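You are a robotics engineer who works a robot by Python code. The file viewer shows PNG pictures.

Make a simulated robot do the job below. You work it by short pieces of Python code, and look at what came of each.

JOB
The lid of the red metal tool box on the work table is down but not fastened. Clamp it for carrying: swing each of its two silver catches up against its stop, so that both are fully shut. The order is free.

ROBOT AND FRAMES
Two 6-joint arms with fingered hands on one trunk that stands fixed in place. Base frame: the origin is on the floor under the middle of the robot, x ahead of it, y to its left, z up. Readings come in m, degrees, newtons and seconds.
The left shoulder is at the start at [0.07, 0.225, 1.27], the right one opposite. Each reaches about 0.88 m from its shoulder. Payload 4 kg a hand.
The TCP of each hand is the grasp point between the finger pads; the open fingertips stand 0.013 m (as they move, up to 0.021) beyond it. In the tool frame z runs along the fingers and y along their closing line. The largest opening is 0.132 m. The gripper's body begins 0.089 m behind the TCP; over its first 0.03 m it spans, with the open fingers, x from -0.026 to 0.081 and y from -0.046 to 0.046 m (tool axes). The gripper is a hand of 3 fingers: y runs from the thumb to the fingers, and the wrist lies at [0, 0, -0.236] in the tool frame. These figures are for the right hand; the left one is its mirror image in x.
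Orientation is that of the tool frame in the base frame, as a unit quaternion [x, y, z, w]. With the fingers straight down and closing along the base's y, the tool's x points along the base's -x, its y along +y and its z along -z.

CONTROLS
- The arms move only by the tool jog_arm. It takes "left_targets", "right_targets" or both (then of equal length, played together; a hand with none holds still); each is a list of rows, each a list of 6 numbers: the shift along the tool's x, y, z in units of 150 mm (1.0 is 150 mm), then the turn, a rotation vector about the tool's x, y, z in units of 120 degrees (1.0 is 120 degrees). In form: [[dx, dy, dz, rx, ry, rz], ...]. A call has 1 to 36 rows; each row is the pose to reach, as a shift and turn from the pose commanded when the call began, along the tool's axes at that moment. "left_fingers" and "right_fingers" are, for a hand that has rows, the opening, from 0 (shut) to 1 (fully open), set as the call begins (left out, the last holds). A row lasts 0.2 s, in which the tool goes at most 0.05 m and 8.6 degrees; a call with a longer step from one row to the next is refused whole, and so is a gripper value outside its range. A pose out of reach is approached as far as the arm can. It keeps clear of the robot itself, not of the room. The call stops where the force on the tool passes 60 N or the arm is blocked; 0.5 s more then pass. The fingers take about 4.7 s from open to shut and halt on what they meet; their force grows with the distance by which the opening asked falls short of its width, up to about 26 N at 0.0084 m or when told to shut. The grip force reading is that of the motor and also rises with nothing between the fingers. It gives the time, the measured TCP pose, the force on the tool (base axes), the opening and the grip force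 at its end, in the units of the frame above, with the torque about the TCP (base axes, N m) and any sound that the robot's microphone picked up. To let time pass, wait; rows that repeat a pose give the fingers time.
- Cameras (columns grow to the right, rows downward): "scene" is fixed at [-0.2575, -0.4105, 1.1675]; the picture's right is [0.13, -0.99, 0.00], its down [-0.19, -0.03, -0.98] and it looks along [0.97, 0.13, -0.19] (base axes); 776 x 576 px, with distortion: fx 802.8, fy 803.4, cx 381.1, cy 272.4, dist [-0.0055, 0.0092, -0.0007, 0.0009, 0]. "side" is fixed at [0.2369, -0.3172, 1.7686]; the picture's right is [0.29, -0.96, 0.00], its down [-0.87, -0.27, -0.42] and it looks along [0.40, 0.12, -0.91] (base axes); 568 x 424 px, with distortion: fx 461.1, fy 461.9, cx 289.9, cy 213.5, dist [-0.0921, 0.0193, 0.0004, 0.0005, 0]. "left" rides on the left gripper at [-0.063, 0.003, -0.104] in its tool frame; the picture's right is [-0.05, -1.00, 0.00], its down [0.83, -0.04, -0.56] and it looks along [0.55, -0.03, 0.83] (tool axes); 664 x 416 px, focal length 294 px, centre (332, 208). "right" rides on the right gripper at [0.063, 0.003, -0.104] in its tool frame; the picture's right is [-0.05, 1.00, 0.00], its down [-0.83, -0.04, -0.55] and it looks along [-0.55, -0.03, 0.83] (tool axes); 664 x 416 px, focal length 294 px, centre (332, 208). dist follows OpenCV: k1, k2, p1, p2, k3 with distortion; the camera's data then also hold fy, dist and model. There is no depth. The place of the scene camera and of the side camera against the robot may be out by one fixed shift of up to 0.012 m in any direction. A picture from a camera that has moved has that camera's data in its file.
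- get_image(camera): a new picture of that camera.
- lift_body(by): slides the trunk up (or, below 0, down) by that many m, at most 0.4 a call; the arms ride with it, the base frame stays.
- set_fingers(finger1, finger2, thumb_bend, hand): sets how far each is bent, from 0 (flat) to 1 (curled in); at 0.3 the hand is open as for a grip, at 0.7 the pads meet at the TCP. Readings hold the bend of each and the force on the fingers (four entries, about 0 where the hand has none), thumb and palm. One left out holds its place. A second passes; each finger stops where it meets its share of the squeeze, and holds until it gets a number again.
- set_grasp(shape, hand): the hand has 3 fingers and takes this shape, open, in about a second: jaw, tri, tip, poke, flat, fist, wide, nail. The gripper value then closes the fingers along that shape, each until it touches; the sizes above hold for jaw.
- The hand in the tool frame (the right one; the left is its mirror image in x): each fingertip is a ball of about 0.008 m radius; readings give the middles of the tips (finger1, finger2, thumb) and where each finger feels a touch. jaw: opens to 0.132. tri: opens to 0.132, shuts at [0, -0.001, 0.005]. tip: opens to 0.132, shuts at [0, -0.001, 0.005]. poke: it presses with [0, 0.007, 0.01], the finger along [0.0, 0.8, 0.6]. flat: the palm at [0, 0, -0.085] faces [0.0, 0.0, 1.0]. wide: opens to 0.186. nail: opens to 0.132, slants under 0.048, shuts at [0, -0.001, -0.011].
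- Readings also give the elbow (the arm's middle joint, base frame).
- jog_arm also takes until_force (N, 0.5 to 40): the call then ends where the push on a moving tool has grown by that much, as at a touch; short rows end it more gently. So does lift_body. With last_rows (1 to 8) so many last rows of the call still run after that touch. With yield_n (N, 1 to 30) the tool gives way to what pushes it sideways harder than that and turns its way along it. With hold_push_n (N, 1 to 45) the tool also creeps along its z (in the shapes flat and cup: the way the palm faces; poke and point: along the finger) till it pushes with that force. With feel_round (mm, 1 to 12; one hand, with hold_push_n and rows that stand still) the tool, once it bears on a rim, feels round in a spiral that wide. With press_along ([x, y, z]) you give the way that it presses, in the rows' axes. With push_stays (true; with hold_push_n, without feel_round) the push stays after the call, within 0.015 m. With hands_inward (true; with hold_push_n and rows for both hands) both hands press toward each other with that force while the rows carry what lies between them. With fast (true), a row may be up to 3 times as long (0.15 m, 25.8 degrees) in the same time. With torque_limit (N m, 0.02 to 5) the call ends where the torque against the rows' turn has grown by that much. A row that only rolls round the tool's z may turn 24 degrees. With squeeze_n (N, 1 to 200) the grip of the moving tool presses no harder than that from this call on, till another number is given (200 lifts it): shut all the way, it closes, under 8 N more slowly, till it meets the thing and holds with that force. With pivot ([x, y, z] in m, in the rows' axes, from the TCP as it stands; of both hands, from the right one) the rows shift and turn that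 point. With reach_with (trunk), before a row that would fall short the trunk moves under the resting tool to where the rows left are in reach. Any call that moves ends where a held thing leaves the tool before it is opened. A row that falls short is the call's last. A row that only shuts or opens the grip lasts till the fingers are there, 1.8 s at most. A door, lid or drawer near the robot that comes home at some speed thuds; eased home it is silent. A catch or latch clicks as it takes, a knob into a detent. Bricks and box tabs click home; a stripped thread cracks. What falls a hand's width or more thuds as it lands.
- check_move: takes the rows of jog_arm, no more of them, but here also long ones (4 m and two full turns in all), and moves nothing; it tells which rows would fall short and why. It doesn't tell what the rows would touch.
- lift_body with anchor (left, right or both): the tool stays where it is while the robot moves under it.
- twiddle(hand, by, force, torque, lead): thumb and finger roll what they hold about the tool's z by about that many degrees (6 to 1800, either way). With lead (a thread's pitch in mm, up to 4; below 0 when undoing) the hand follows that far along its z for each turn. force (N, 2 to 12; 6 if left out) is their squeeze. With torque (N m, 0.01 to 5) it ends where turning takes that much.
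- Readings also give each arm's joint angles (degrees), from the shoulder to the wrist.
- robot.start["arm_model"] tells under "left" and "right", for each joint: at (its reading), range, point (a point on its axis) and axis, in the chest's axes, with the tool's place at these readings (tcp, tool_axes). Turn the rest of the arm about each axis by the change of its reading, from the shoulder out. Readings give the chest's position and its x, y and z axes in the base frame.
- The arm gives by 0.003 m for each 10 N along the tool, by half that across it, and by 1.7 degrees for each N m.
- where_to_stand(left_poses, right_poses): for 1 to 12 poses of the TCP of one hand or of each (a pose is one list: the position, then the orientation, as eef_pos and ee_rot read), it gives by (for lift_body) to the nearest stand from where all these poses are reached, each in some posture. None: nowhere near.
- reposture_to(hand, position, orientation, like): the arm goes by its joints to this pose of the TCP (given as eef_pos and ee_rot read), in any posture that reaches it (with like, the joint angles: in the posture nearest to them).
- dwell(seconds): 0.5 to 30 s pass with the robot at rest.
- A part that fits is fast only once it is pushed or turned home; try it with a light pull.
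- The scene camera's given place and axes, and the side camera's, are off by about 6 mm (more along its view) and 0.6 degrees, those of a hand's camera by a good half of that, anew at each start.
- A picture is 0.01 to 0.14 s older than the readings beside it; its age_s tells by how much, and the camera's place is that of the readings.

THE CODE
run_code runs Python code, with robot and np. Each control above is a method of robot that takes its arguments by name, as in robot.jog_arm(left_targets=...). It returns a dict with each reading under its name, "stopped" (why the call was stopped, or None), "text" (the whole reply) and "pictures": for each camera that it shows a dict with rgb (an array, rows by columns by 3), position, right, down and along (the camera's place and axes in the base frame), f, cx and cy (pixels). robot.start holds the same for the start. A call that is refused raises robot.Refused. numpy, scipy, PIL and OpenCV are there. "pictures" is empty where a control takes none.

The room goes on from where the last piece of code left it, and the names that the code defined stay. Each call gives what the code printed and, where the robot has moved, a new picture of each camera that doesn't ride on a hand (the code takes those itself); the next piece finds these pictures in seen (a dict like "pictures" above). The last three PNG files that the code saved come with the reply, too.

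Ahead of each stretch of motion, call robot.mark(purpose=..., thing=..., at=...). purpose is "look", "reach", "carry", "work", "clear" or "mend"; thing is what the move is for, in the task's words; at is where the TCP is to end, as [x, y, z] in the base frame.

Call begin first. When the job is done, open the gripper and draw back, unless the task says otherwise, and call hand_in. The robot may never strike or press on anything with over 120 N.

Request:
begin()

```text
The code runs in /workdir/runs/start0.
time_s: 0.0
left_eef_pos: [0.6595, 0.2248, 1.0682]
left_ee_rot: [-0.001, 1.0, -0.001, -0.001]
left_force: [-0.2, 0.1, 0.4]
left_wrist_torque: [0.0, -0.05, 0.0]
left_opening: 0.1319
left_finger_force: 0.0
left_shape: jaw
left_bend: [0.3, 0.3, 0.3]
left_finger forces: [0.0, 0.0, 0.0, 0.0, 0.0, 0.2]
left_fingertips: [[-0.0119, 0.0737, 0.0052], [0.0116, 0.0739, 0.0054], [0.0, -0.0748, 0.004]]
left_joint angles: [128.3, 0.0, 0.0, 67.3, 0.0, -59.9, 90.0]
left_elbow: [0.3432, 0.2244, 1.4481]
right_eef_pos: [0.4218, -0.4662, 0.9824]
right_ee_rot: [0.001, 1.0, -0.002, -0.014]
right_force: [-0.4, -1.1, -0.6]
right_wrist_torque: [0.0, -0.01, 0.02]
right_opening: 0.132
right_finger_force: 0.1
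right_shape: jaw
right_bend: [0.3, 0.3, 0.3]
right_finger forces: [0.0, 0.0, 0.1, 0.0, 0.0, 0.1]
right_fingertips: [[0.0119, 0.0737, 0.0052], [-0.0127, 0.0737, 0.0042], [-0.0009, -0.0752, 0.0041]]
right_joint angles: [171.9, 89.0, 0.0, 110.4, 88.2, 82.6, 110.6]
right_elbow: [0.0977, -0.5465, 1.2735]
trunk travel left (down, up): [-0.803, 0.037]
chest position: [0.0249, -0.0007, 1.2699]
chest axes: [[0.9998, -0.0002, -0.0192], [0.0002, 1.0, 0.0], [0.0192, 0.0, 0.9998]]
at 0 s; pictures: scene, side
```

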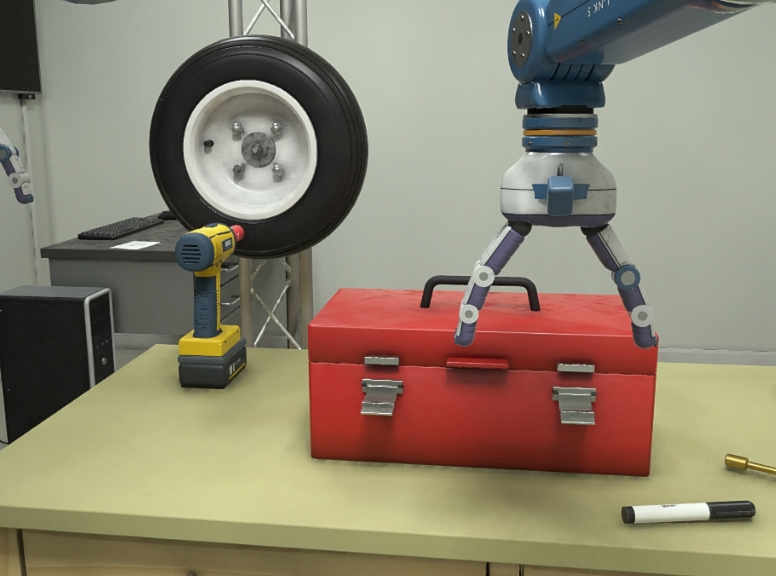

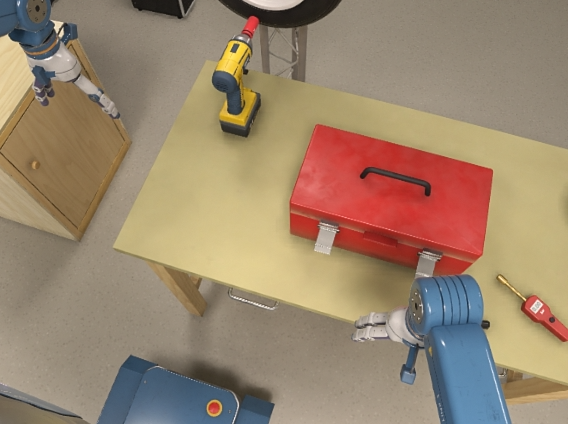

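```python
from PIL import Image
import cv2, json
print(robot.start.keys())
P=robot.start['pictures']
for k,v in P.items():
    print(k,{a:(b if a!='rgb' else b.shape) for a,b in v.items()})
print(robot.start['arm_model'])
def crop(pic,box,s,name):
    im=Image.fromarray(pic['rgb']).crop(box)
    im=im.resize((im.width*s,im.height*s),Image.BICUBIC); im.save(name)
crop(P['scene'],(330,330,630,450),4,'a.png')
crop(P['side'],(280,190,480,310),6,'b.png')
r=robot.get_image(camera='right')
pr=r['pictures']['right']
print({a:(b if a!='rgb' else b.shape) for a,b in pr.items()})
crop(pr,(0,0,664,416),2,'c.png')
```

```text
dict_keys(['stopped', 'text', 'time_s', 'left_eef_pos', 'left_ee_rot', 'left_force', 'left_wrist_torque', 'left_opening', 'left_finger_force', 'left_shape', 'left_bend', 'left_finger forces', 'left_fingertips', 'left_joint angles', 'left_elbow', 'right_eef_pos', 'right_ee_rot', 'right_force', 'right_wrist_torque', 'right_opening', 'right_finger_force', 'right_shape', 'right_bend', 'right_finger forces', 'right_fingertips', 'right_joint angles', 'right_elbow', 'trunk travel left (down, up)', 'chest position', 'chest axes', 'pictures', 'arm_model'])
scene {'position': array([-0.2575, -0.4105,  1.1675]), 'right': array([ 0.1335, -0.9911,  0.    ]), 'down': array([-0.1924, -0.0259, -0.981 ]), 'along': array([ 0.9722,  0.1309, -0.1941]), 'f': 802.8, 'cx': 381.1, 'cy': 272.4, 'fy': 803.4, 'dist': array([-0.0055,  0.0092, -0.0007,  0.0009,  0.    ]), 'model': 'radial', 'age_s': 0.021, 'rgb': (576, 776, 3)}
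right {'position': array([ 0.3626, -0.4615,  1.0873]), 'right': array([ 0.0509,  0.9987, -0.0046]), 'down': array([ 0.8455, -0.0407,  0.5325]), 'along': array([ 0.5317, -0.031 , -0.8464]), 'f': 294.1, 'cx': 332.0, 'cy': 208.0, 'age_s': 0.048, 'rgb': (416, 664, 3)}
left {'position': array([0.7217, 0.2276, 1.1712]), 'right': array([ 5.230e-02, -9.986e-01, -6.000e-04]), 'down': array([-0.83  , -0.0438,  0.556 ]), 'along': array([-0.5553, -0.0286, -0.8311]), 'f': 294.1, 'cx': 332.0, 'cy': 208.0, 'age_s': 0.046, 'rgb': (416, 664, 3)}
side {'position': array([ 0.2369, -0.3172,  1.7686]), 'right': array([ 0.2925, -0.9563,  0.    ]), 'down': array([-0.8669, -0.2651, -0.4221]), 'along': array([ 0.4036,  0.1234, -0.9066]), 'f': 461.1, 'cx': 289.9, 'cy': 213.5, 'fy': 461.9, 'dist': array([-0.0921,  0.0193,  0.0004,  0.0005,  0.    ]), 'model': 'radial', 'age_s': 0.041, 'rgb': (424, 568, 3)}
{'left': {'at': [128.25, 0.04, 0.0, 67.35, -0.04, -59.92, 90.01], 'range': [[-66.0, 170.0], [-23.0, 147.0], [0.0, 0.0], [2.0, 144.0], [-164.0, 164.0], [-115.0, 115.0], [-172.0, 172.0]], 'point': [[0.0456, 0.155, 0.0013], [0.0456, 0.225, 0.0013], [0.1205, 0.2251, 0.0627], [0.3141, 0.2252, 0.1827], [0.4179, 0.2252, 0.1615], [0.6085, 0.2253, 0.0602], [0.6105, 0.2253, 0.0052]], 'axis': [[0.0, -1.0, 0.0], [-0.6341, 0.0, 0.7733], [0.0, 0.0, 0.0], [-0.0005, 1.0, -0.0004], [-0.883, -0.0002, 0.4694], [0.0001, -1.0, -0.0003], [-0.0364, -0.0003, 0.9993]], 'slides': [False, False, False, False, False, False, False], 'tcp': [0.6171, 0.2254, -0.176], 'tool_axes': [[-0.9993, -0.0003, -0.0364], [-0.0003, 1.0, 0.0003], [0.0364, 0.0003, -0.9993]]}, 'right': {'at': [171.94, 88.96, 0.0, 110.42, 88.18, 82.64, 110.58], 'range': [[-66.0, 170.0], [-23.0, 147.0], [0.0, 0.0], [2.0, 144.0], [-164.0, 164.0], [-115.0, 115.0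], [-172.0, 172.0]], 'point': [[0.0456, -0.155, 0.0013], [0.0456, -0.225, 0.0013], [0.0459, -0.3218, 0.0031], [0.0761, -0.5475, 0.0035], [0.181, -0.5402, -0.0094], [0.3816, -0.4649, -0.0353], [0.3822, -0.465, -0.0903]], 'axis': [[0.0, -1.0, 0.0], [0.9926, 0.0, -0.1212], [0.0, 0.0, 0.0], [0.1212, 0.0182, 0.9925], [0.9295, 0.3488, -0.1199], [-0.352, 0.936, -0.0061], [0.0099, -0.0028, -0.9999]], 'slides': [False, False, False, False, False, False, False], 'tcp': [0.384, -0.4656, -0.2716], 'tool_axes': [[-1.0, -0.0005, -0.0099], [-0.0005, 1.0, -0.0028], [0.0099, -0.0028, -0.9999]]}}
{'position': array([ 0.3626, -0.4615,  1.0873]), 'right': array([ 0.0509,  0.9987, -0.0046]), 'down': array([ 0.8455, -0.0407,  0.5325]), 'along': array([ 0.5317, -0.031 , -0.8464]), 'f': 294.1, 'cx': 332.0, 'cy': 208.0, 'age_s': 0.048, 'rgb': (416, 664, 3)}
at 0 s; pictures: a.png, b.png, c.png
```

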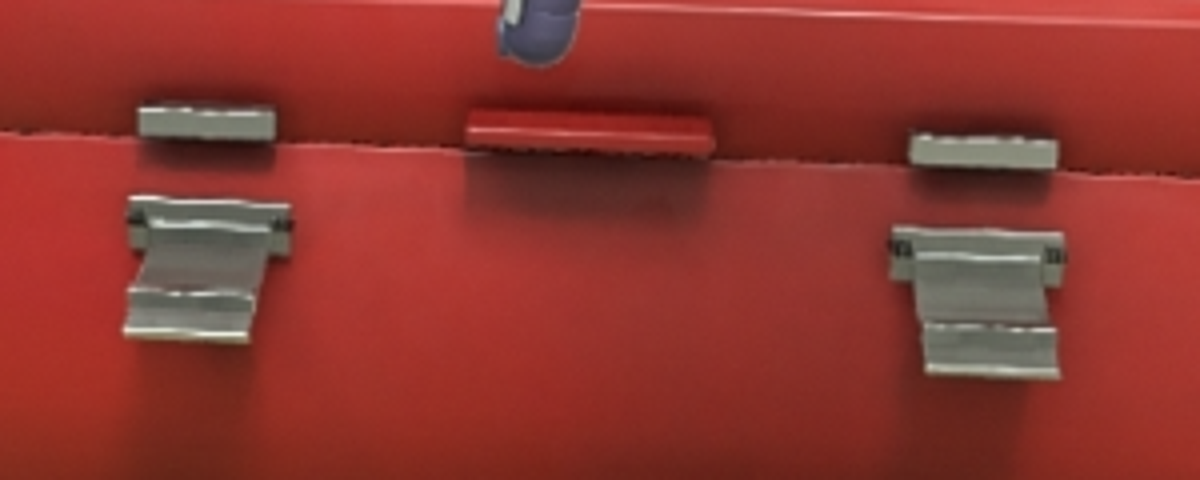

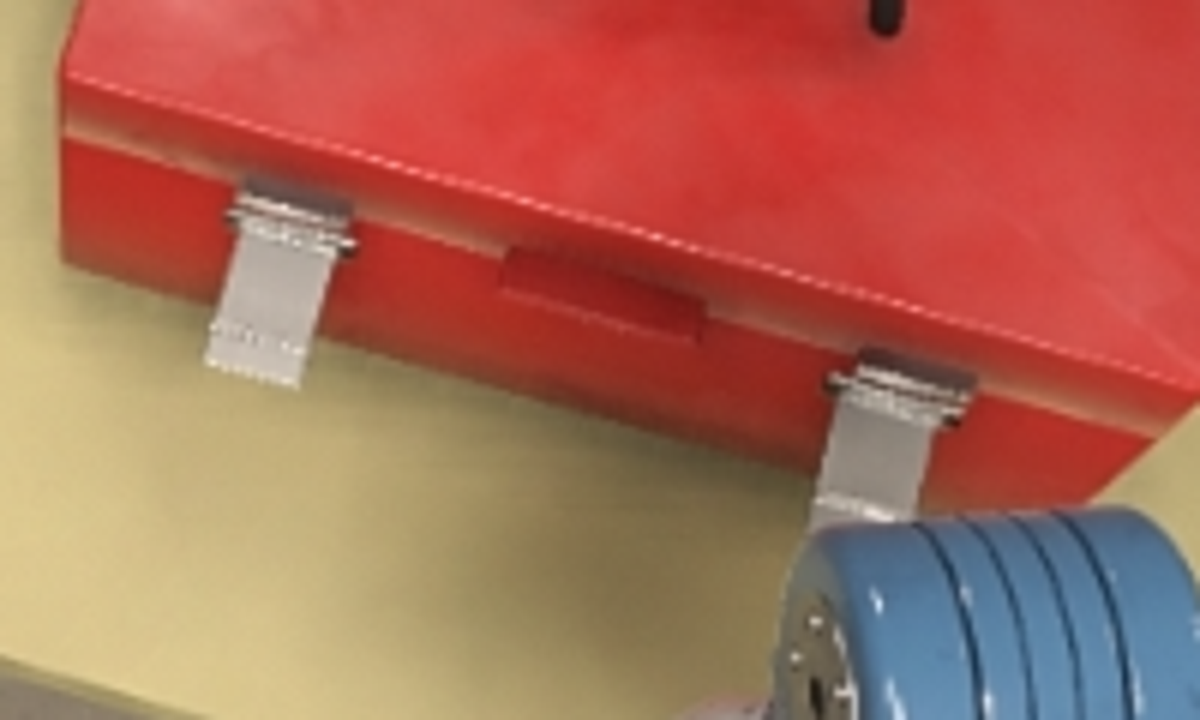

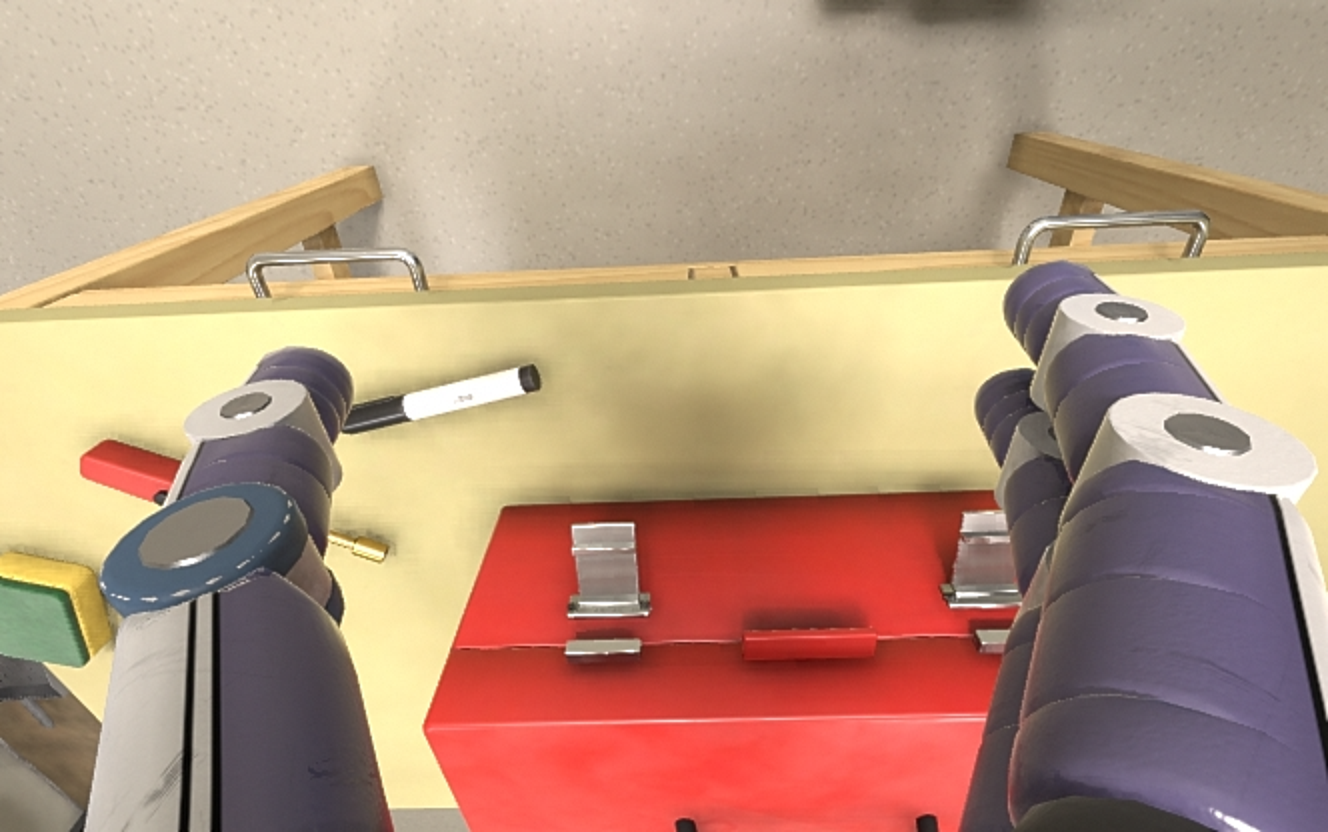

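```python
def cropg(pic,box,s,name,step=10):
    im=Image.fromarray(pic['rgb']).crop(box)
    a=np.array(im.resize((im.width*s,im.height*s),Image.BICUBIC)).copy()
    for x in range((box[0]//step+1)*step,box[2],step):
        X=int((x-box[0]+0.5)*s); cv2.line(a,(X,0),(X,12),(0,255,255),1); cv2.putText(a,str(x),(X-12,24),0,0.4,(0,255,255),1)
        for y in range((box[1]//step+1)*step,box[3],step):
            Y=int((y-box[1]+0.5)*s); cv2.circle(a,(X,Y),1,(0,255,255),-1)
    for y in range((box[1]//step+1)*step,box[3],step):
        Y=int((y-box[1]+0.5)*s); cv2.line(a,(0,Y),(12,Y),(0,255,255),1); cv2.putText(a,str(y),(14,Y+4),0,0.4,(0,255,255),1)
    if name: Image.fromarray(a).save(name)
    return a
a=np.hstack([cropg(P['scene'],(350,345,415,430),10,None),cropg(P['scene'],(545,350,610,435),10,None)]);Image.fromarray(a).save('a.png')
a=np.hstack([cropg(P['side'],(305,210,350,265),14,None),cropg(P['side'],(405,235,450,290),14,None)]);Image.fromarray(a).save('b.png')
a=np.hstack([cropg(pr,(270,250,335,340),10,None),cropg(pr,(460,245,525,335),10,None)]);Image.fromarray(a).save('c.png')
```

```text
at 0 s; pictures: a.png, b.png, c.png
```

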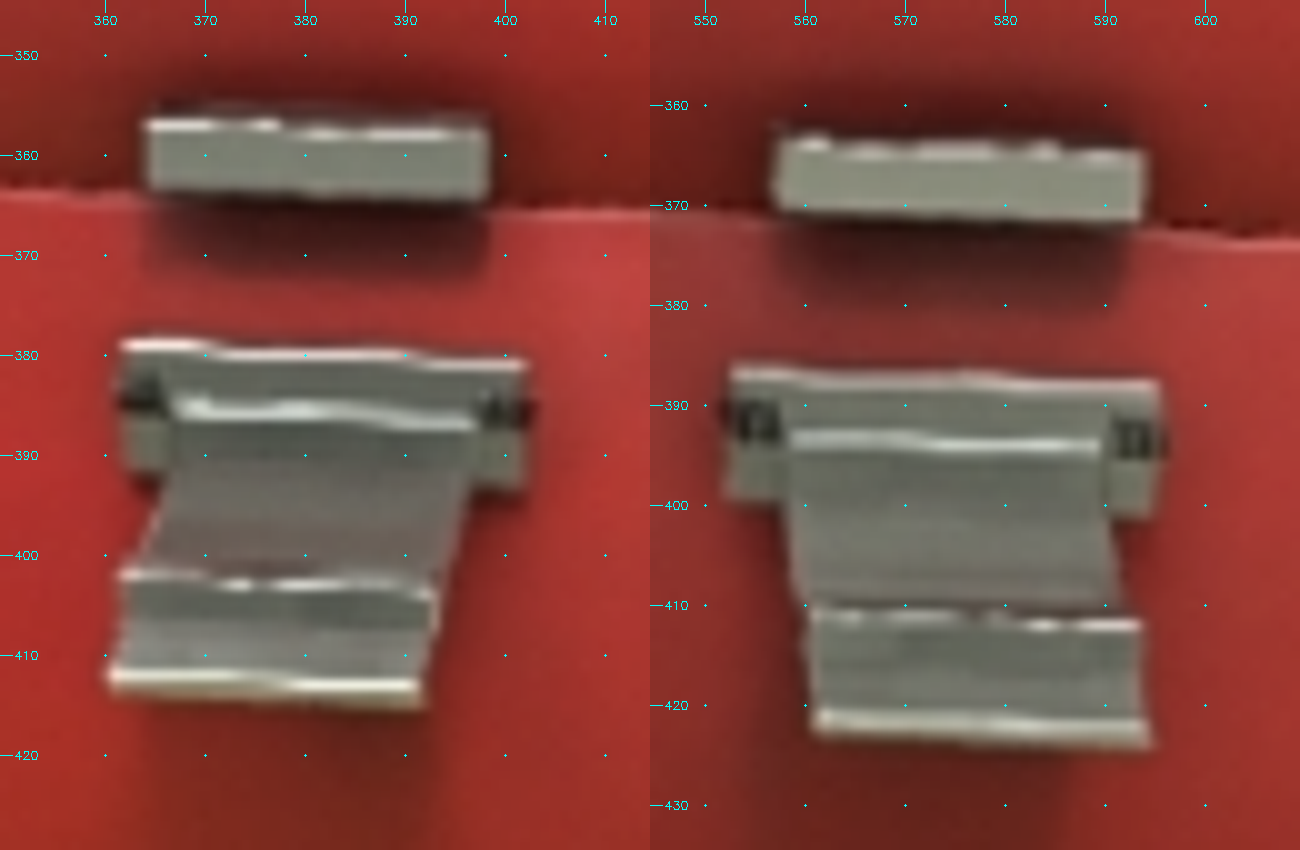

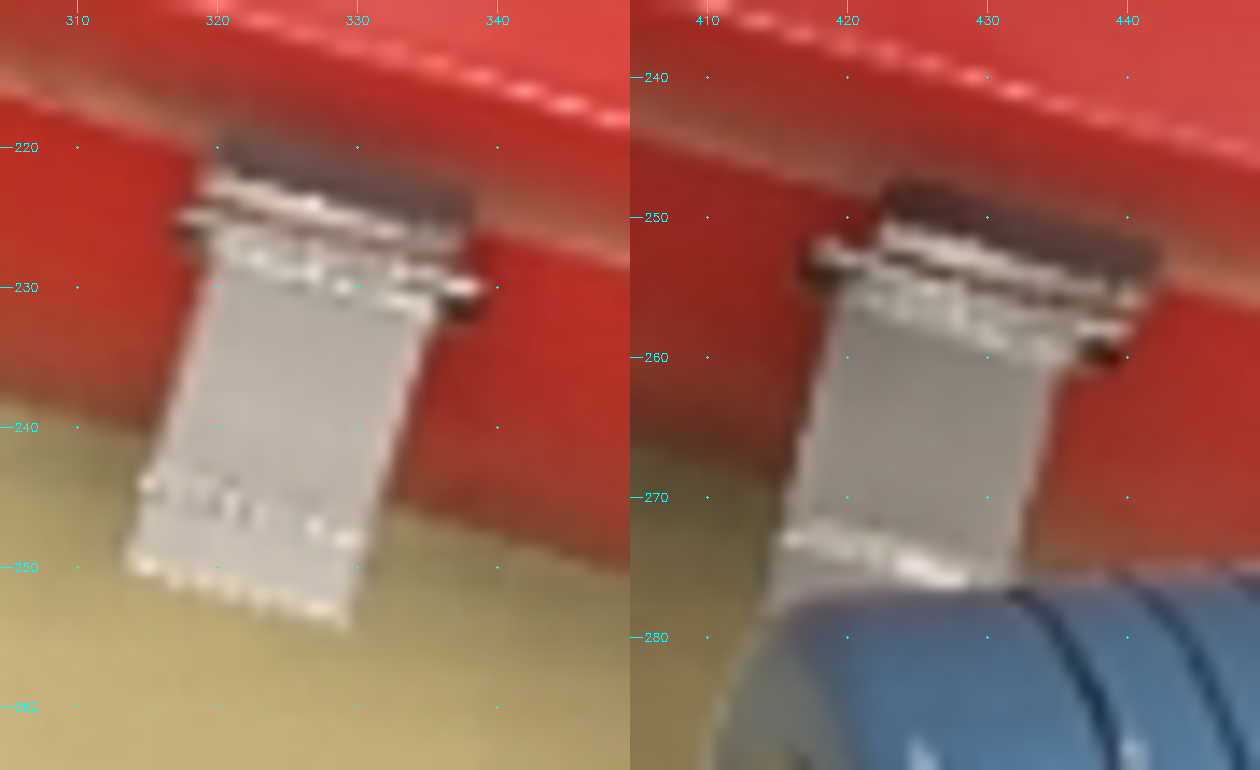

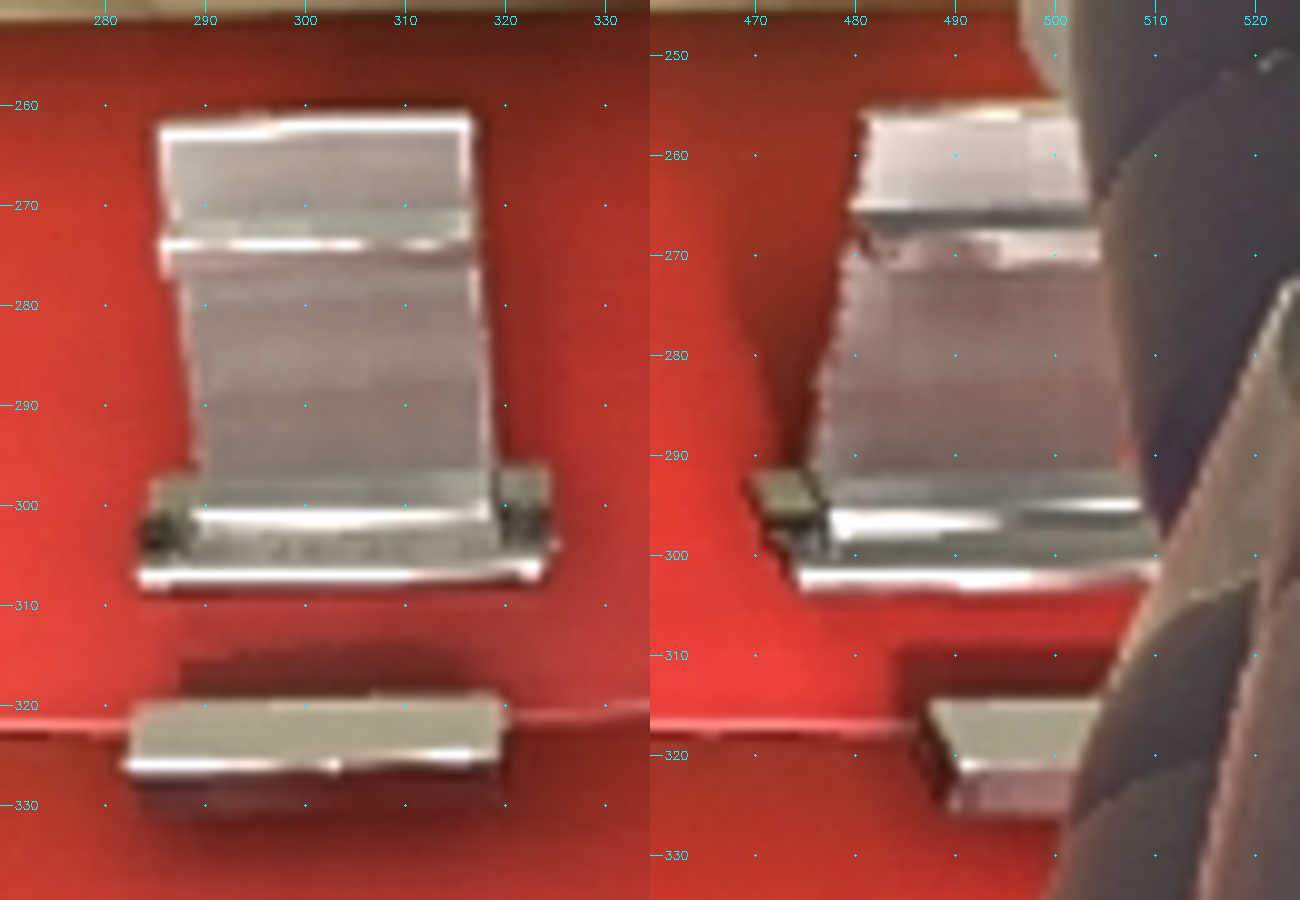

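```python
def ray(pic,uv):
    K=np.array([[pic['f'],0,pic['cx']],[0,pic.get('fy',pic['f']),pic['cy']],[0,0,1]])
    d=np.array(pic.get('dist',np.zeros(5)),float)
    n=cv2.undistortPoints(np.array([[uv]],float),K,d)[0,0]
    v=n[0]*pic['right']+n[1]*pic['down']+pic['along']
    return np.array(pic['position']),v/np.linalg.norm(v)
def proj(pic,X):
    K=np.array([[pic['f'],0,pic['cx']],[0,pic.get('fy',pic['f']),pic['cy']],[0,0,1]])
    d=np.array(pic.get('dist',np.zeros(5)),float)
    R=np.array([pic['right'],pic['down'],pic['along']])
    Xc=(np.atleast_2d(X)-pic['position'])@R.T
    return cv2.projectPoints(Xc,np.zeros(3),np.zeros(3),K,d)[0].reshape(-1,2)
def tri(obs):
    A=np.zeros((3,3));b=np.zeros(3);rs=[]
    for pic,uv in obs:
        o,v=ray(pic,uv);M=np.eye(3)-np.outer(v,v);A+=M;b+=M@o;rs.append((o,M))
    X=np.linalg.solve(A,b)
    return X,[round(1000*np.linalg.norm(M@(X-o)),1) for o,M in rs]
S,D,H=P['scene'],P['side'],pr
pts={
'L tip +y':[(S,(360.3,412.5)),(D,(313.5,250))],
'L tip -y':[(S,(392,414)),(D,(329.3,254)),(H,(481,255.5))],
'L hook +y':[(S,(361.3,402)),(D,(314.5,243.8))],
'L hook -y':[(S,(393.2,403.8)),(D,(330.3,248)),(H,(480.5,268))],
'L pin +y':[(S,(361,384.2)),(D,(317,226))],
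'L pin -y':[(S,(403,385.8)),(D,(338.3,231.7)),(H,(471,297))],
'L keep +y':[(S,(364,357)),(D,(319,222.3))],
'L keep -y':[(S,(398.3,358)),(D,(337.3,227)),(H,(490.5,321))],
'R tip +y':[(S,(560.7,421.7)),(H,(316.7,261.3))],
'R tip -y':[(S,(594.5,423)),(H,(285.3,262.5))],
'R hook +y':[(S,(560.5,410.8)),(D,(415.3,272.7)),(H,(317,273.5))],
'R hook -y':[(S,(593.5,412)),(H,(285.5,274.3))],
'R pin +y':[(S,(552,391.5)),(D,(416.7,253.7)),(H,(325,301.5))],
'R pin -y':[(S,(596,393.5)),(D,(439.3,260)),(H,(283.3,303))],
'R keep +y':[(S,(557.3,364)),(D,(422.3,251)),(H,(319.5,325))],
'R keep -y':[(S,(594,365)),(D,(441,256)),(H,(282,326))],
'lid front -y':[(S,(657.5,347)),(D,(483.5,255.5)),(H,(212.5,364))],
'lid front +y':[(S,(308,324)),(D,(290,202))],
'lid back +y':[(S,(340,288)),(D,(316.5,124.5))],
'bot front +y':[(S,(311.5,458)),(D,(290,233.5))],
'bot front -y':[(S,(649,476)),(H,(251,253))],
}
np.set_printoptions(precision=4,suppress=True)
X={}
for k,o in pts.items():
    X[k],e=tri(o);print(k,X[k],e, [tri([o[0],o[1]])[0],tri([o[0],o[2]])[0]] if len(o)==3 else '')
# check cameras with fingertips
from scipy.spatial.transform import Rotation as Rot
st=robot.start
for h in('right','left'):
    Rm=Rot.from_quat(st[h+'_ee_rot']).as_matrix()
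    T=np.array(st[h+'_fingertips'])@Rm.T+st[h+'_eef_pos']
    print(h,T,proj(S,T),proj(D,T))
    if h=='right': print(proj(H,T)); Tr=T
a=cropg(S,(440,290,680,360),5,None)
for u in proj(S,Tr): cv2.circle(a,(int((u[0]-440+.5)*5),int((u[1]-290+.5)*5)),int(5*802*.008/.69),(0,255,0),1)
Image.fromarray(a).save('a.png')
a=cropg(D,(335,295,415,355),12,None)
for u in proj(D,Tr): cv2.circle(a,(int((u[0]-335+.5)*12),int((u[1]-295+.5)*12)),int(12*461*.008/.78),(0,255,0),1)
Image.fromarray(a).save('b.png')
a=cropg(H,(0,0,664,416),2,None,50)
for u in proj(H,Tr): cv2.circle(a,(int((u[0]+.5)*2),int((u[1]+.5)*2)),int(2*294*.008/.12),(0,255,0),1)
Image.fromarray(a).save('c.png')
```

```text
L tip +y [ 0.584  -0.2689  0.8385] [np.float64(4.7), np.float64(4.7)] 
L tip -y [ 0.5883 -0.3052  0.8365] [np.float64(3.7), np.float64(6.8), np.float64(3.4)] [array([ 0.5853, -0.3042,  0.838 ]), array([ 0.5901, -0.3083,  0.8369])]
L hook +y [ 0.5952 -0.2679  0.8467] [np.float64(5.0), np.float64(5.0)] 
L hook -y [ 0.5999 -0.3051  0.8438] [np.float64(3.9), np.float64(8.1), np.float64(4.4)] [array([ 0.5961, -0.3035,  0.846 ]), array([ 0.6026, -0.3086,  0.8439])]
L pin +y [ 0.6333 -0.262   0.8545] [np.float64(4.6), np.float64(4.6)] 
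L pin -y [ 0.637  -0.3121  0.8528] [np.float64(4.0), np.float64(7.8), np.float64(4.0)] [array([ 0.6338, -0.3106,  0.8545]), array([ 0.6387, -0.3157,  0.8534])]
L keep +y [ 0.6273 -0.2663  0.8899] [np.float64(4.9), np.float64(4.9)] 
L keep -y [ 0.6313 -0.3074  0.8889] [np.float64(3.5), np.float64(7.5), np.float64(4.2)] [array([ 0.628 , -0.306 ,  0.8901]), array([ 0.6348, -0.3103,  0.8886])]
R tip +y [ 0.5902 -0.493   0.8372] [np.float64(1.4), np.float64(1.4)] 
R tip -y [ 0.5906 -0.529   0.8372] [np.float64(1.4), np.float64(1.4)] 
R hook +y [ 0.5945 -0.4894  0.8486] [np.float64(4.7), np.float64(6.6), np.float64(3.0)] [array([ 0.5933, -0.4885,  0.8477]), array([ 0.6007, -0.4932,  0.8458])]
R hook -y [ 0.6002 -0.5287  0.8462] [np.float64(1.4), np.float64(1.4)] 
R pin +y [ 0.633  -0.4828  0.8564] [np.float64(4.5), np.float64(6.3), np.float64(2.2)] [array([ 0.6324, -0.482 ,  0.8558]), array([ 0.6364, -0.4862,  0.8553])]
R pin -y [ 0.6327 -0.5315  0.8567] [np.float64(4.7), np.float64(6.2), np.float64(2.1)] [array([ 0.6323, -0.5309,  0.8557]), array([ 0.6388, -0.5356,  0.854 ])]
R keep +y [ 0.6269 -0.4869  0.8915] [np.float64(4.4), np.float64(6.6), np.float64(2.7)] [array([ 0.6265, -0.486 ,  0.8905]), array([ 0.6326, -0.4907,  0.8894])]
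R keep -y [ 0.6267 -0.5263  0.8919] [np.float64(5.1), np.float64(7.1), np.float64(2.4)] [array([ 0.6266, -0.5255,  0.8908]), array([ 0.6329, -0.531 ,  0.8895])]
lid front -y [ 0.6445 -0.5989  0.9146] [np.float64(5.2), np.float64(3.2), np.float64(6.6)] [array([ 0.644 , -0.6001,  0.9099]), array([ 0.6767, -0.6103,  0.9022])]
lid front +y [ 0.6383 -0.1989  0.9244] [np.float64(4.0), np.float64(4.0)] 
lid back +y [ 0.8398 -0.1994  0.9242] [np.float64(4.4), np.float64(4.4)] 
bot front +y [ 0.6389 -0.1993  0.7553] [np.float64(4.6), np.float64(4.6)] 
bot front -y [ 0.6465 -0.6009  0.753 ] [np.float64(2.5), np.float64(2.5)] 
right [[ 0.4099 -0.3925  0.9772]
 [ 0.4345 -0.3925  0.9775]
 [ 0.4224 -0.5414  0.9786]] [[464.2394 339.8375]
 [465.2115 331.8913]
 [641.3019 340.6864]] [[362.0034 333.6676]
 [365.4092 319.8286]
 [449.241  351.3569]]
[[513.8441 153.766 ]
 [498.5085 206.9973]
 [154.4255 198.5761]]
left [[0.6712 0.2985 1.0628]
 [0.6477 0.2987 1.0627]
 [0.6596 0.15   1.0643]] [[-75.1334 197.7199]
 [-88.2422 199.7704]
 [ 28.7925 199.1606]] [[ 58.214   91.9642]
 [ 52.2701 101.0743]
 [121.0069 112.4218]]
at 0 s; pictures: a.png, b.png, c.png
```

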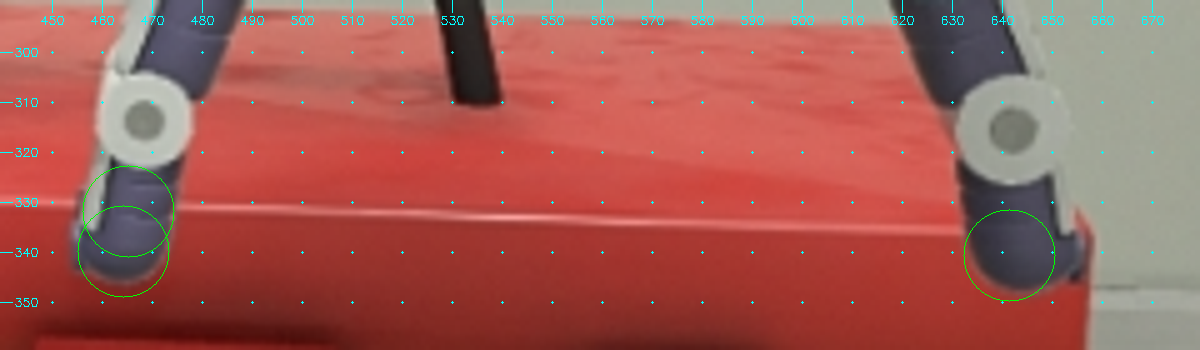

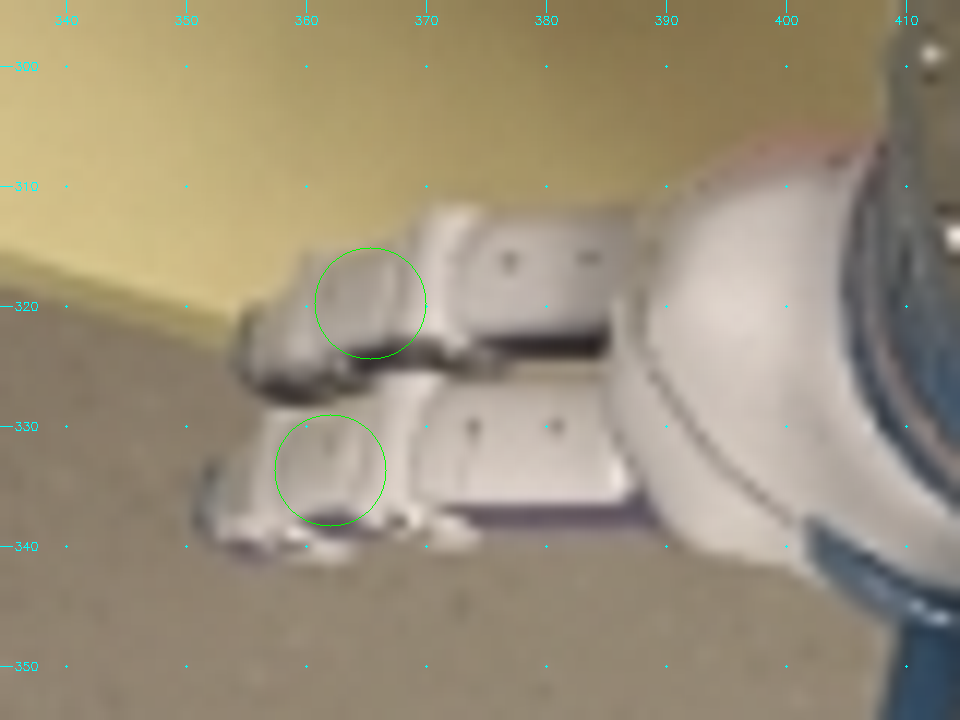

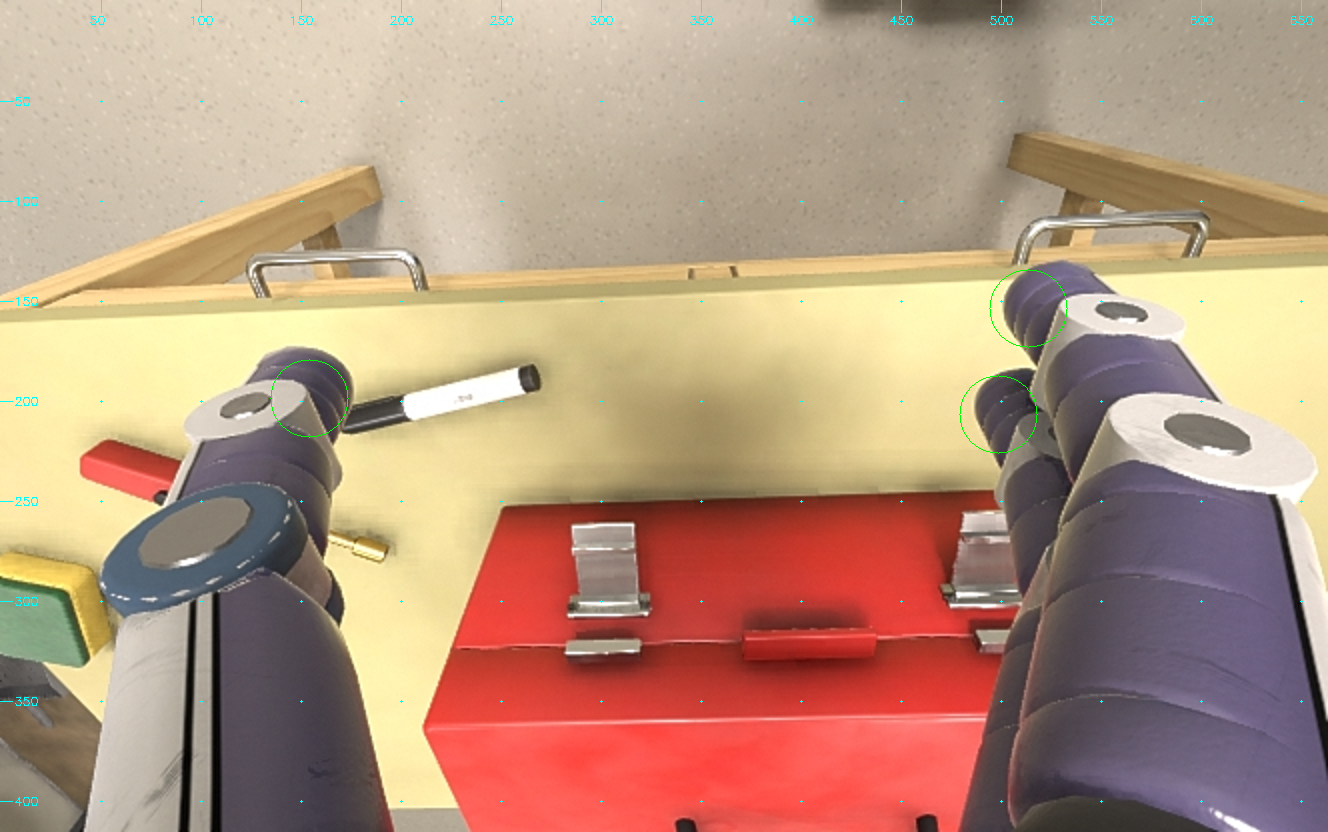

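```python
from scipy.optimize import least_squares
from scipy.spatial.transform import Slerp
def adj(pic,p):
    R=np.array([pic['right'],pic['down'],pic['along']])
    q=dict(pic); R2=Rot.from_rotvec(p[3:]).as_matrix()@R
    q['right'],q['down'],q['along']=R2; q['position']=pic['position']+p[:3]@R
    return q
camid={id(S):0,id(D):1,id(H):2}
known=[(S,Tr[0],(464.5,337)),(S,Tr[2],(642.5,339)),(D,Tr[0],(355.7,335.7)),(D,Tr[1],(358.5,323.3)),(H,Tr[0],(520,152)),(H,Tr[1],(505.5,203)),(H,Tr[2],(156,194))]
def BA(pts,known):
    names=[k for k in pts if not k.startswith('lid front -y')]
    def res(v):
        c=v[:18].reshape(3,6);Xs=v[18:].reshape(-1,3);r=[]
        cache={}
        def g(p):
            if id(p) not in cache: cache[id(p)]=adj(p,c[camid[id(p)]])
            return cache[id(p)]
        for k,x in zip(names,Xs):
            for p,uv in pts[k]: r+=list((proj(g(p),x)[0]-uv)/0.7)
        for p,x,uv in known: r+=list((proj(g(p),x)[0]-uv)/(3 if camid[id(p)]==2 else 1.5))
        for i,s in enumerate((1,1,.55)): r+=list(c[i,:3]/(np.array([.005,.005,.007])*s))+list(c[i,3:]/(np.radians(.45)*s))
        return np.array(r)
    v0=np.r_[np.zeros(18),np.concatenate([tri(pts[k])[0] for k in names])]
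    o=least_squares(res,v0,x_scale=0.01)
    c=o.x[:18].reshape(3,6);print(c,o.cost)
    sd=np.sqrt(np.diag(np.linalg.inv(o.jac.T@o.jac)))[18:].reshape(-1,3)
    Y=dict(zip(names,o.x[18:].reshape(-1,3)))
    for k,s in zip(names,sd): print(k,Y[k],s)
    return c,Y
c,Y=BA(pts,known)
def onz(p,uv,z):
    o,v=ray(p,uv);return o+v*(z-o[2])/v[2]
Sa=adj(S,c[0]);Ha=adj(H,c[2]);zt=Y['bot front -y'][2]
print('edge',onz(Ha,(300,149),zt),onz(Sa,(400,535),zt),'marker',onz(Ha,(268,188),zt+.009),onz(Sa,(624,515),zt+.009))
def Rpitch(deg):
    a=np.radians(deg); z=np.array([np.cos(a),0,-np.sin(a)]);y=np.array([0,1.,0]);return Rot.from_matrix(np.c_[np.cross(y,z),y,z])
def rows(cmd,poses):
    p0,R0=cmd
    return [list(np.r_[R0.inv().apply(p-p0)/.15,(R0.inv()*R).as_rotvec(degrees=True)/120].astype(float)) for p,R in poses]
cmd=(np.array(st['right_eef_pos']),Rot.from_quat(st['right_ee_rot']))
Rw=Rpitch(28); f2=np.array([-0.012,0.008,0.005])
def tcp(ball,R=None):
    R=Rw if R is None else R
    return np.array(ball)-R.apply(f2)
test=[(tcp(b),Rw) for b in [(0.56,-.511,.82),(0.597,-.511,.82),(0.595,-.511,.87),(0.622,-.511,.897),(0.57,-.48,.89),(0.56,-.29,.82),(0.597,-.29,.82),(0.595,-.29,.87),(0.622,-.29,.897),(0.5,-.32,.95)]]
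print(robot.check_move(right_targets=rows(cmd,test))['text'])
```

```text
[[ 0.0003  0.001   0.0043  0.0017 -0.0001 -0.0012]
 [ 0.0045 -0.0022 -0.0047 -0.0039 -0.0061  0.0036]
 [-0.0013  0.0011  0.0014  0.0007  0.0023  0.0016]] 6.660411660841222
L tip +y [ 0.5947 -0.2723  0.8328] [0.0029 0.0016 0.0024]
L tip -y [ 0.5954 -0.3079  0.8326] [0.0023 0.0014 0.0022]
L hook +y [ 0.6061 -0.2715  0.8411] [0.0029 0.0016 0.0024]
L hook -y [ 0.6078 -0.308   0.8397] [0.0024 0.0014 0.0022]
L pin +y [ 0.6447 -0.2652  0.8487] [0.0031 0.0017 0.0025]
L pin -y [ 0.6456 -0.3149  0.8485] [0.0027 0.0015 0.0023]
L keep +y [ 0.6386 -0.2697  0.8845] [0.003  0.0017 0.0022]
L keep -y [ 0.6402 -0.3098  0.8849] [0.0026 0.0014 0.002 ]
R tip +y [ 0.5954 -0.4942  0.8331] [0.0028 0.0011 0.0024]
R tip -y [ 0.5951 -0.5303  0.8336] [0.0028 0.0012 0.0024]
R hook +y [ 0.6058 -0.4944  0.8418] [0.0026 0.001  0.0022]
R hook -y [ 0.6051 -0.5301  0.8424] [0.003  0.0012 0.0024]
R pin +y [ 0.6447 -0.4876  0.8499] [0.0029 0.0011 0.0023]
R pin -y [ 0.6452 -0.5373  0.8497] [0.003  0.0012 0.0024]
R keep +y [ 0.6395 -0.4919  0.8851] [0.0029 0.001  0.0021]
R keep -y [ 0.6395 -0.5324  0.8854] [0.0029 0.0012 0.0021]
lid front +y [ 0.6494 -0.2012  0.9192] [0.0031 0.002  0.0023]
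lid back +y [ 0.8554 -0.2014  0.918 ] [0.0049 0.0025 0.0031]
bot front +y [ 0.6505 -0.202   0.7486] [0.0036 0.0022 0.0034]
bot front -y [ 0.6506 -0.6026  0.7496] [0.0038 0.0018 0.0033]
edge [ 0.4907 -0.5104  0.7496] [ 0.4806 -0.3302  0.7496] marker [ 0.537  -0.5553  0.7586] [ 0.5347 -0.5563  0.7586]
right hand would fall short: row 1, 2, 3, 4, 5, 6, 7, 8, 9, 10 (row 1: joint 1 at its end (1 is at the shoulder); short by 0.215 m and 63.0 degrees; another posture of the arm reaches the last pose; with reach_with the robot looks for a place from which the rows are in reach)
right fingertips at the last pose, as now bent (base frame): [[0.485, -0.254, 0.939], [0.495, -0.254, 0.961], [0.49, -0.403, 0.948]]
at 0 s; pictures: scene, side
```

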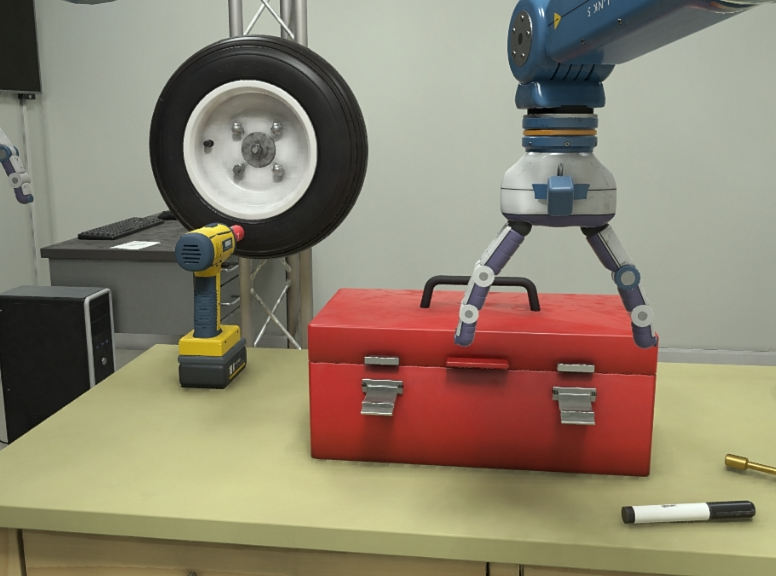

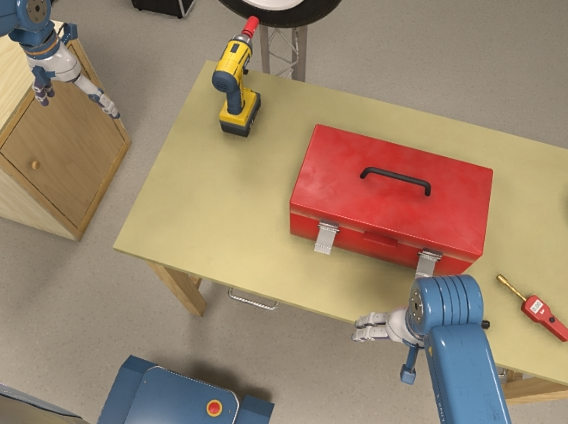

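```python
AM=st['arm_model']['right']
Cp=np.array(st['chest position']);Ca=np.array(st['chest axes']).T
def fk(q,am=AM,full=False):
    R=np.eye(3);t=np.zeros(3);Pj=[]
    for i in range(7):
        ax=np.array(am['axis'][i]);p=np.array(am['point'][i])
        Pj.append(Cp+Ca@(R@p+t))
        if not ax.any(): continue
        Ri=Rot.from_rotvec(ax/np.linalg.norm(ax)*np.radians(q[i]-am['at'][i])).as_matrix()
        t=t+R@(p-Ri@p);R=R@Ri
    p=Cp+Ca@(R@np.array(am['tcp'])+t);Rt=Rot.from_matrix(Ca@R@np.array(am['tool_axes']).T)
    return (p,Rt,np.array(Pj)) if full else (p,Rt)
q0=np.array(st['right_joint angles'])
p,R_,Pj=fk(q0,full=True);print(p,R_.as_quat(),Pj)
idx=[0,1,3,4,5,6]
def ik(p,R,qi,am=AM):
    def f(v):
        q=np.zeros(7);q[idx]=v;a,b=fk(q,am);return np.r_[(a-p)*5,(b*R.inv()).as_rotvec()]
    o=least_squares(f,np.array(qi)[idx]);q=np.zeros(7);q[idx]=o.x;return q,o.cost
rng=np.random.default_rng(0);rg=np.array(AM['range'])
for t in (test[0],test[3],test[5],test[8]):
    sols=[]
    for i in range(25):
        q,cst=ik(*t,rng.uniform(rg[:,0],rg[:,1]));q=(q+180)%360-180
        if cst<1e-8 and not any(np.abs(q-s).max()<1 for s in sols): sols.append(q)
    print(t[0])
    for s in sols: print('  ',s.round(0),((s>=rg[:,0])&(s<=rg[:,1])).all(),fk(s,full=True)[2][3])
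q=q0.copy();sl=Slerp([0,1],Rot.concatenate([cmd[1],Rw]))
for u in np.linspace(0,1,15):
    q,cst=ik(cmd[0]+(test[0][0]-cmd[0])*u,sl(u),q);print(round(u,2),q.round(1),cst<1e-8)
```

```text
[ 0.4035 -0.4662  0.9906] [ 0.0003  1.     -0.0008 -0.0047] [[ 0.0705 -0.1557  1.2703]
 [ 0.0705 -0.2257  1.2703]
 [ 0.0708 -0.3225  1.2721]
 [ 0.1009 -0.5482  1.2717]
 [ 0.2055 -0.541   1.2567]
 [ 0.4056 -0.4658  1.2269]
 [ 0.4052 -0.4658  1.1719]]
[ 0.55   -0.519   0.8118]
   [  2.  39.   0. -58. -70.  20.  14.] False [ 0.0509 -0.4298  1.0195]
   [ 168.  134.    0.   80.  -96.  -11. -129.] True [ 0.0532 -0.4574  1.0446]
   [ 88.  46.   0.  80. -50.  57. -81.] True [ 0.2935 -0.4575  1.2319]
   [ 88.  46.   0.  80. 130. -57.  99.] True [ 0.2935 -0.4575  1.2318]
   [-107.  141.    0.  -58.  131.   55.  -66.] False [ 0.3184 -0.4299  1.228 ]
   [   2.   39.    0.  -58.  110.  -20. -166.] False [ 0.0509 -0.4299  1.0196]
   [-107.  141.    0.  -58.  -49.  -55.  114.] False [ 0.3184 -0.4299  1.2279]
   [168. 134.   0.  80.  84.  11.  50.] True [ 0.0532 -0.4574  1.0446]
[ 0.612  -0.519   0.8888]
   [ 178.  132.    0.   83. -118.  -22. -104.] False [ 0.0937 -0.467   1.0554]
   [-91. 139.   0. -61. 123.  44. -63.] False [ 0.315  -0.4367  1.2949]
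   [104.  48.   0.  83. -54.  44. -82.] True [ 0.2855 -0.4671  1.2915]
   [178. 132.   0.  83.  62.  22.  76.] False [ 0.0937 -0.467   1.0554]
   [-91. 139.   0. -61. -57. -44. 117.] False [ 0.315  -0.4368  1.2948]
   [  13.   41.    0.  -61. -100.   26.   44.] False [ 0.0963 -0.4367  1.0259]
   [104.  48.   0.  83. 126. -44.  98.] True [ 0.2855 -0.4671  1.2913]
   [  13.   41.    0.  -61.   80.  -26. -136.] False [ 0.0964 -0.4368  1.0259]
[ 0.55   -0.298   0.8118]
   [ 90.  15.   0. 103. 166. -75.  87.] False [ 0.3821 -0.3084  1.2387]
   [ 90.  15.   0. 103. -14.  75. -93.] True [ 0.3821 -0.3083  1.2388]
   [ -3.  12.   0. -81.  18. -17. -96.] False [ 0.0244 -0.2939  0.957 ]
   [  -3.   12.    0.  -81. -162.   17.   84.] False [ 0.0243 -0.294   0.957 ]
   [ 166.  165.    0.  103. -172.  -27.  -83.] False [ 0.0249 -0.3081  0.9604]
   [166. 165.   0. 103.   8.  27.  97.] False [ 0.0248 -0.3082  0.9604]
   [-101.  168.    0.  -81.  167.   65.  -88.] False [ 0.3855 -0.2939  1.2385]
[ 0.612  -0.298   0.8888]
   [178. 164.   0. 106.  10.  41.  96.] False [ 0.0874 -0.3131  0.9588]
   [104.  16.   0. 106. -13.  63. -95.] True [ 0.3788 -0.3131  1.3173]
   [  9.  13.   0. -84.  15. -31. -93.] False [ 0.0877 -0.2972  0.9548]
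   [104.  16.   0. 106. 167. -63.  85.] False [ 0.3788 -0.3132  1.3172]
   [   9.   13.    0.  -84. -165.   31.   87.] False [ 0.0876 -0.2973  0.9549]
   [ 178.  164.    0.  106. -170.  -41.  -84.] False [ 0.0875 -0.3129  0.9588]
0.0 [153.6  64.8   0.  105.8 107.2  59.4 106.9] True
0.07 [154.8  69.7   0.  106.8 100.5  57.4 109. ] True
0.14 [156.3  75.4   0.  107.6  93.2  56.1 110.8] True
0.21 [159.   83.    0.  108.   84.9  56.7 111.8] True
0.29 [161.2  90.    0.  107.8  77.6  56.9 111.6] False
0.36 [157.9  90.    0.  107.2  74.4  49.9 113.1] False
0.43 [154.4  90.    0.  106.5  70.4  42.3 115.5] False
0.5 [150.5  90.    0.  105.7  65.   34.2 119.2] False
0.57 [139.9  81.5   0.  104.3  51.9  19.2 138.4] True
0.64 [129.7  73.5   0.  102.    2.1  12.  194.5] True
0.71 [120.6  66.9   0.   99.1 -40.7  18.8 242.8] True
0.79 [112.   61.    0.   95.5 -52.2  29.4 260.1] True
0.86 [103.7  55.5   0.   91.2 -54.3  39.9 268.5] True
0.93 [ 95.7  50.5   0.   86.  -53.1  49.3 274.1] True
1.0 [ 87.9  45.9   0.   79.9 -50.2  57.4 278.6] True
at 0 s; pictures: none, as the robot has not moved
```

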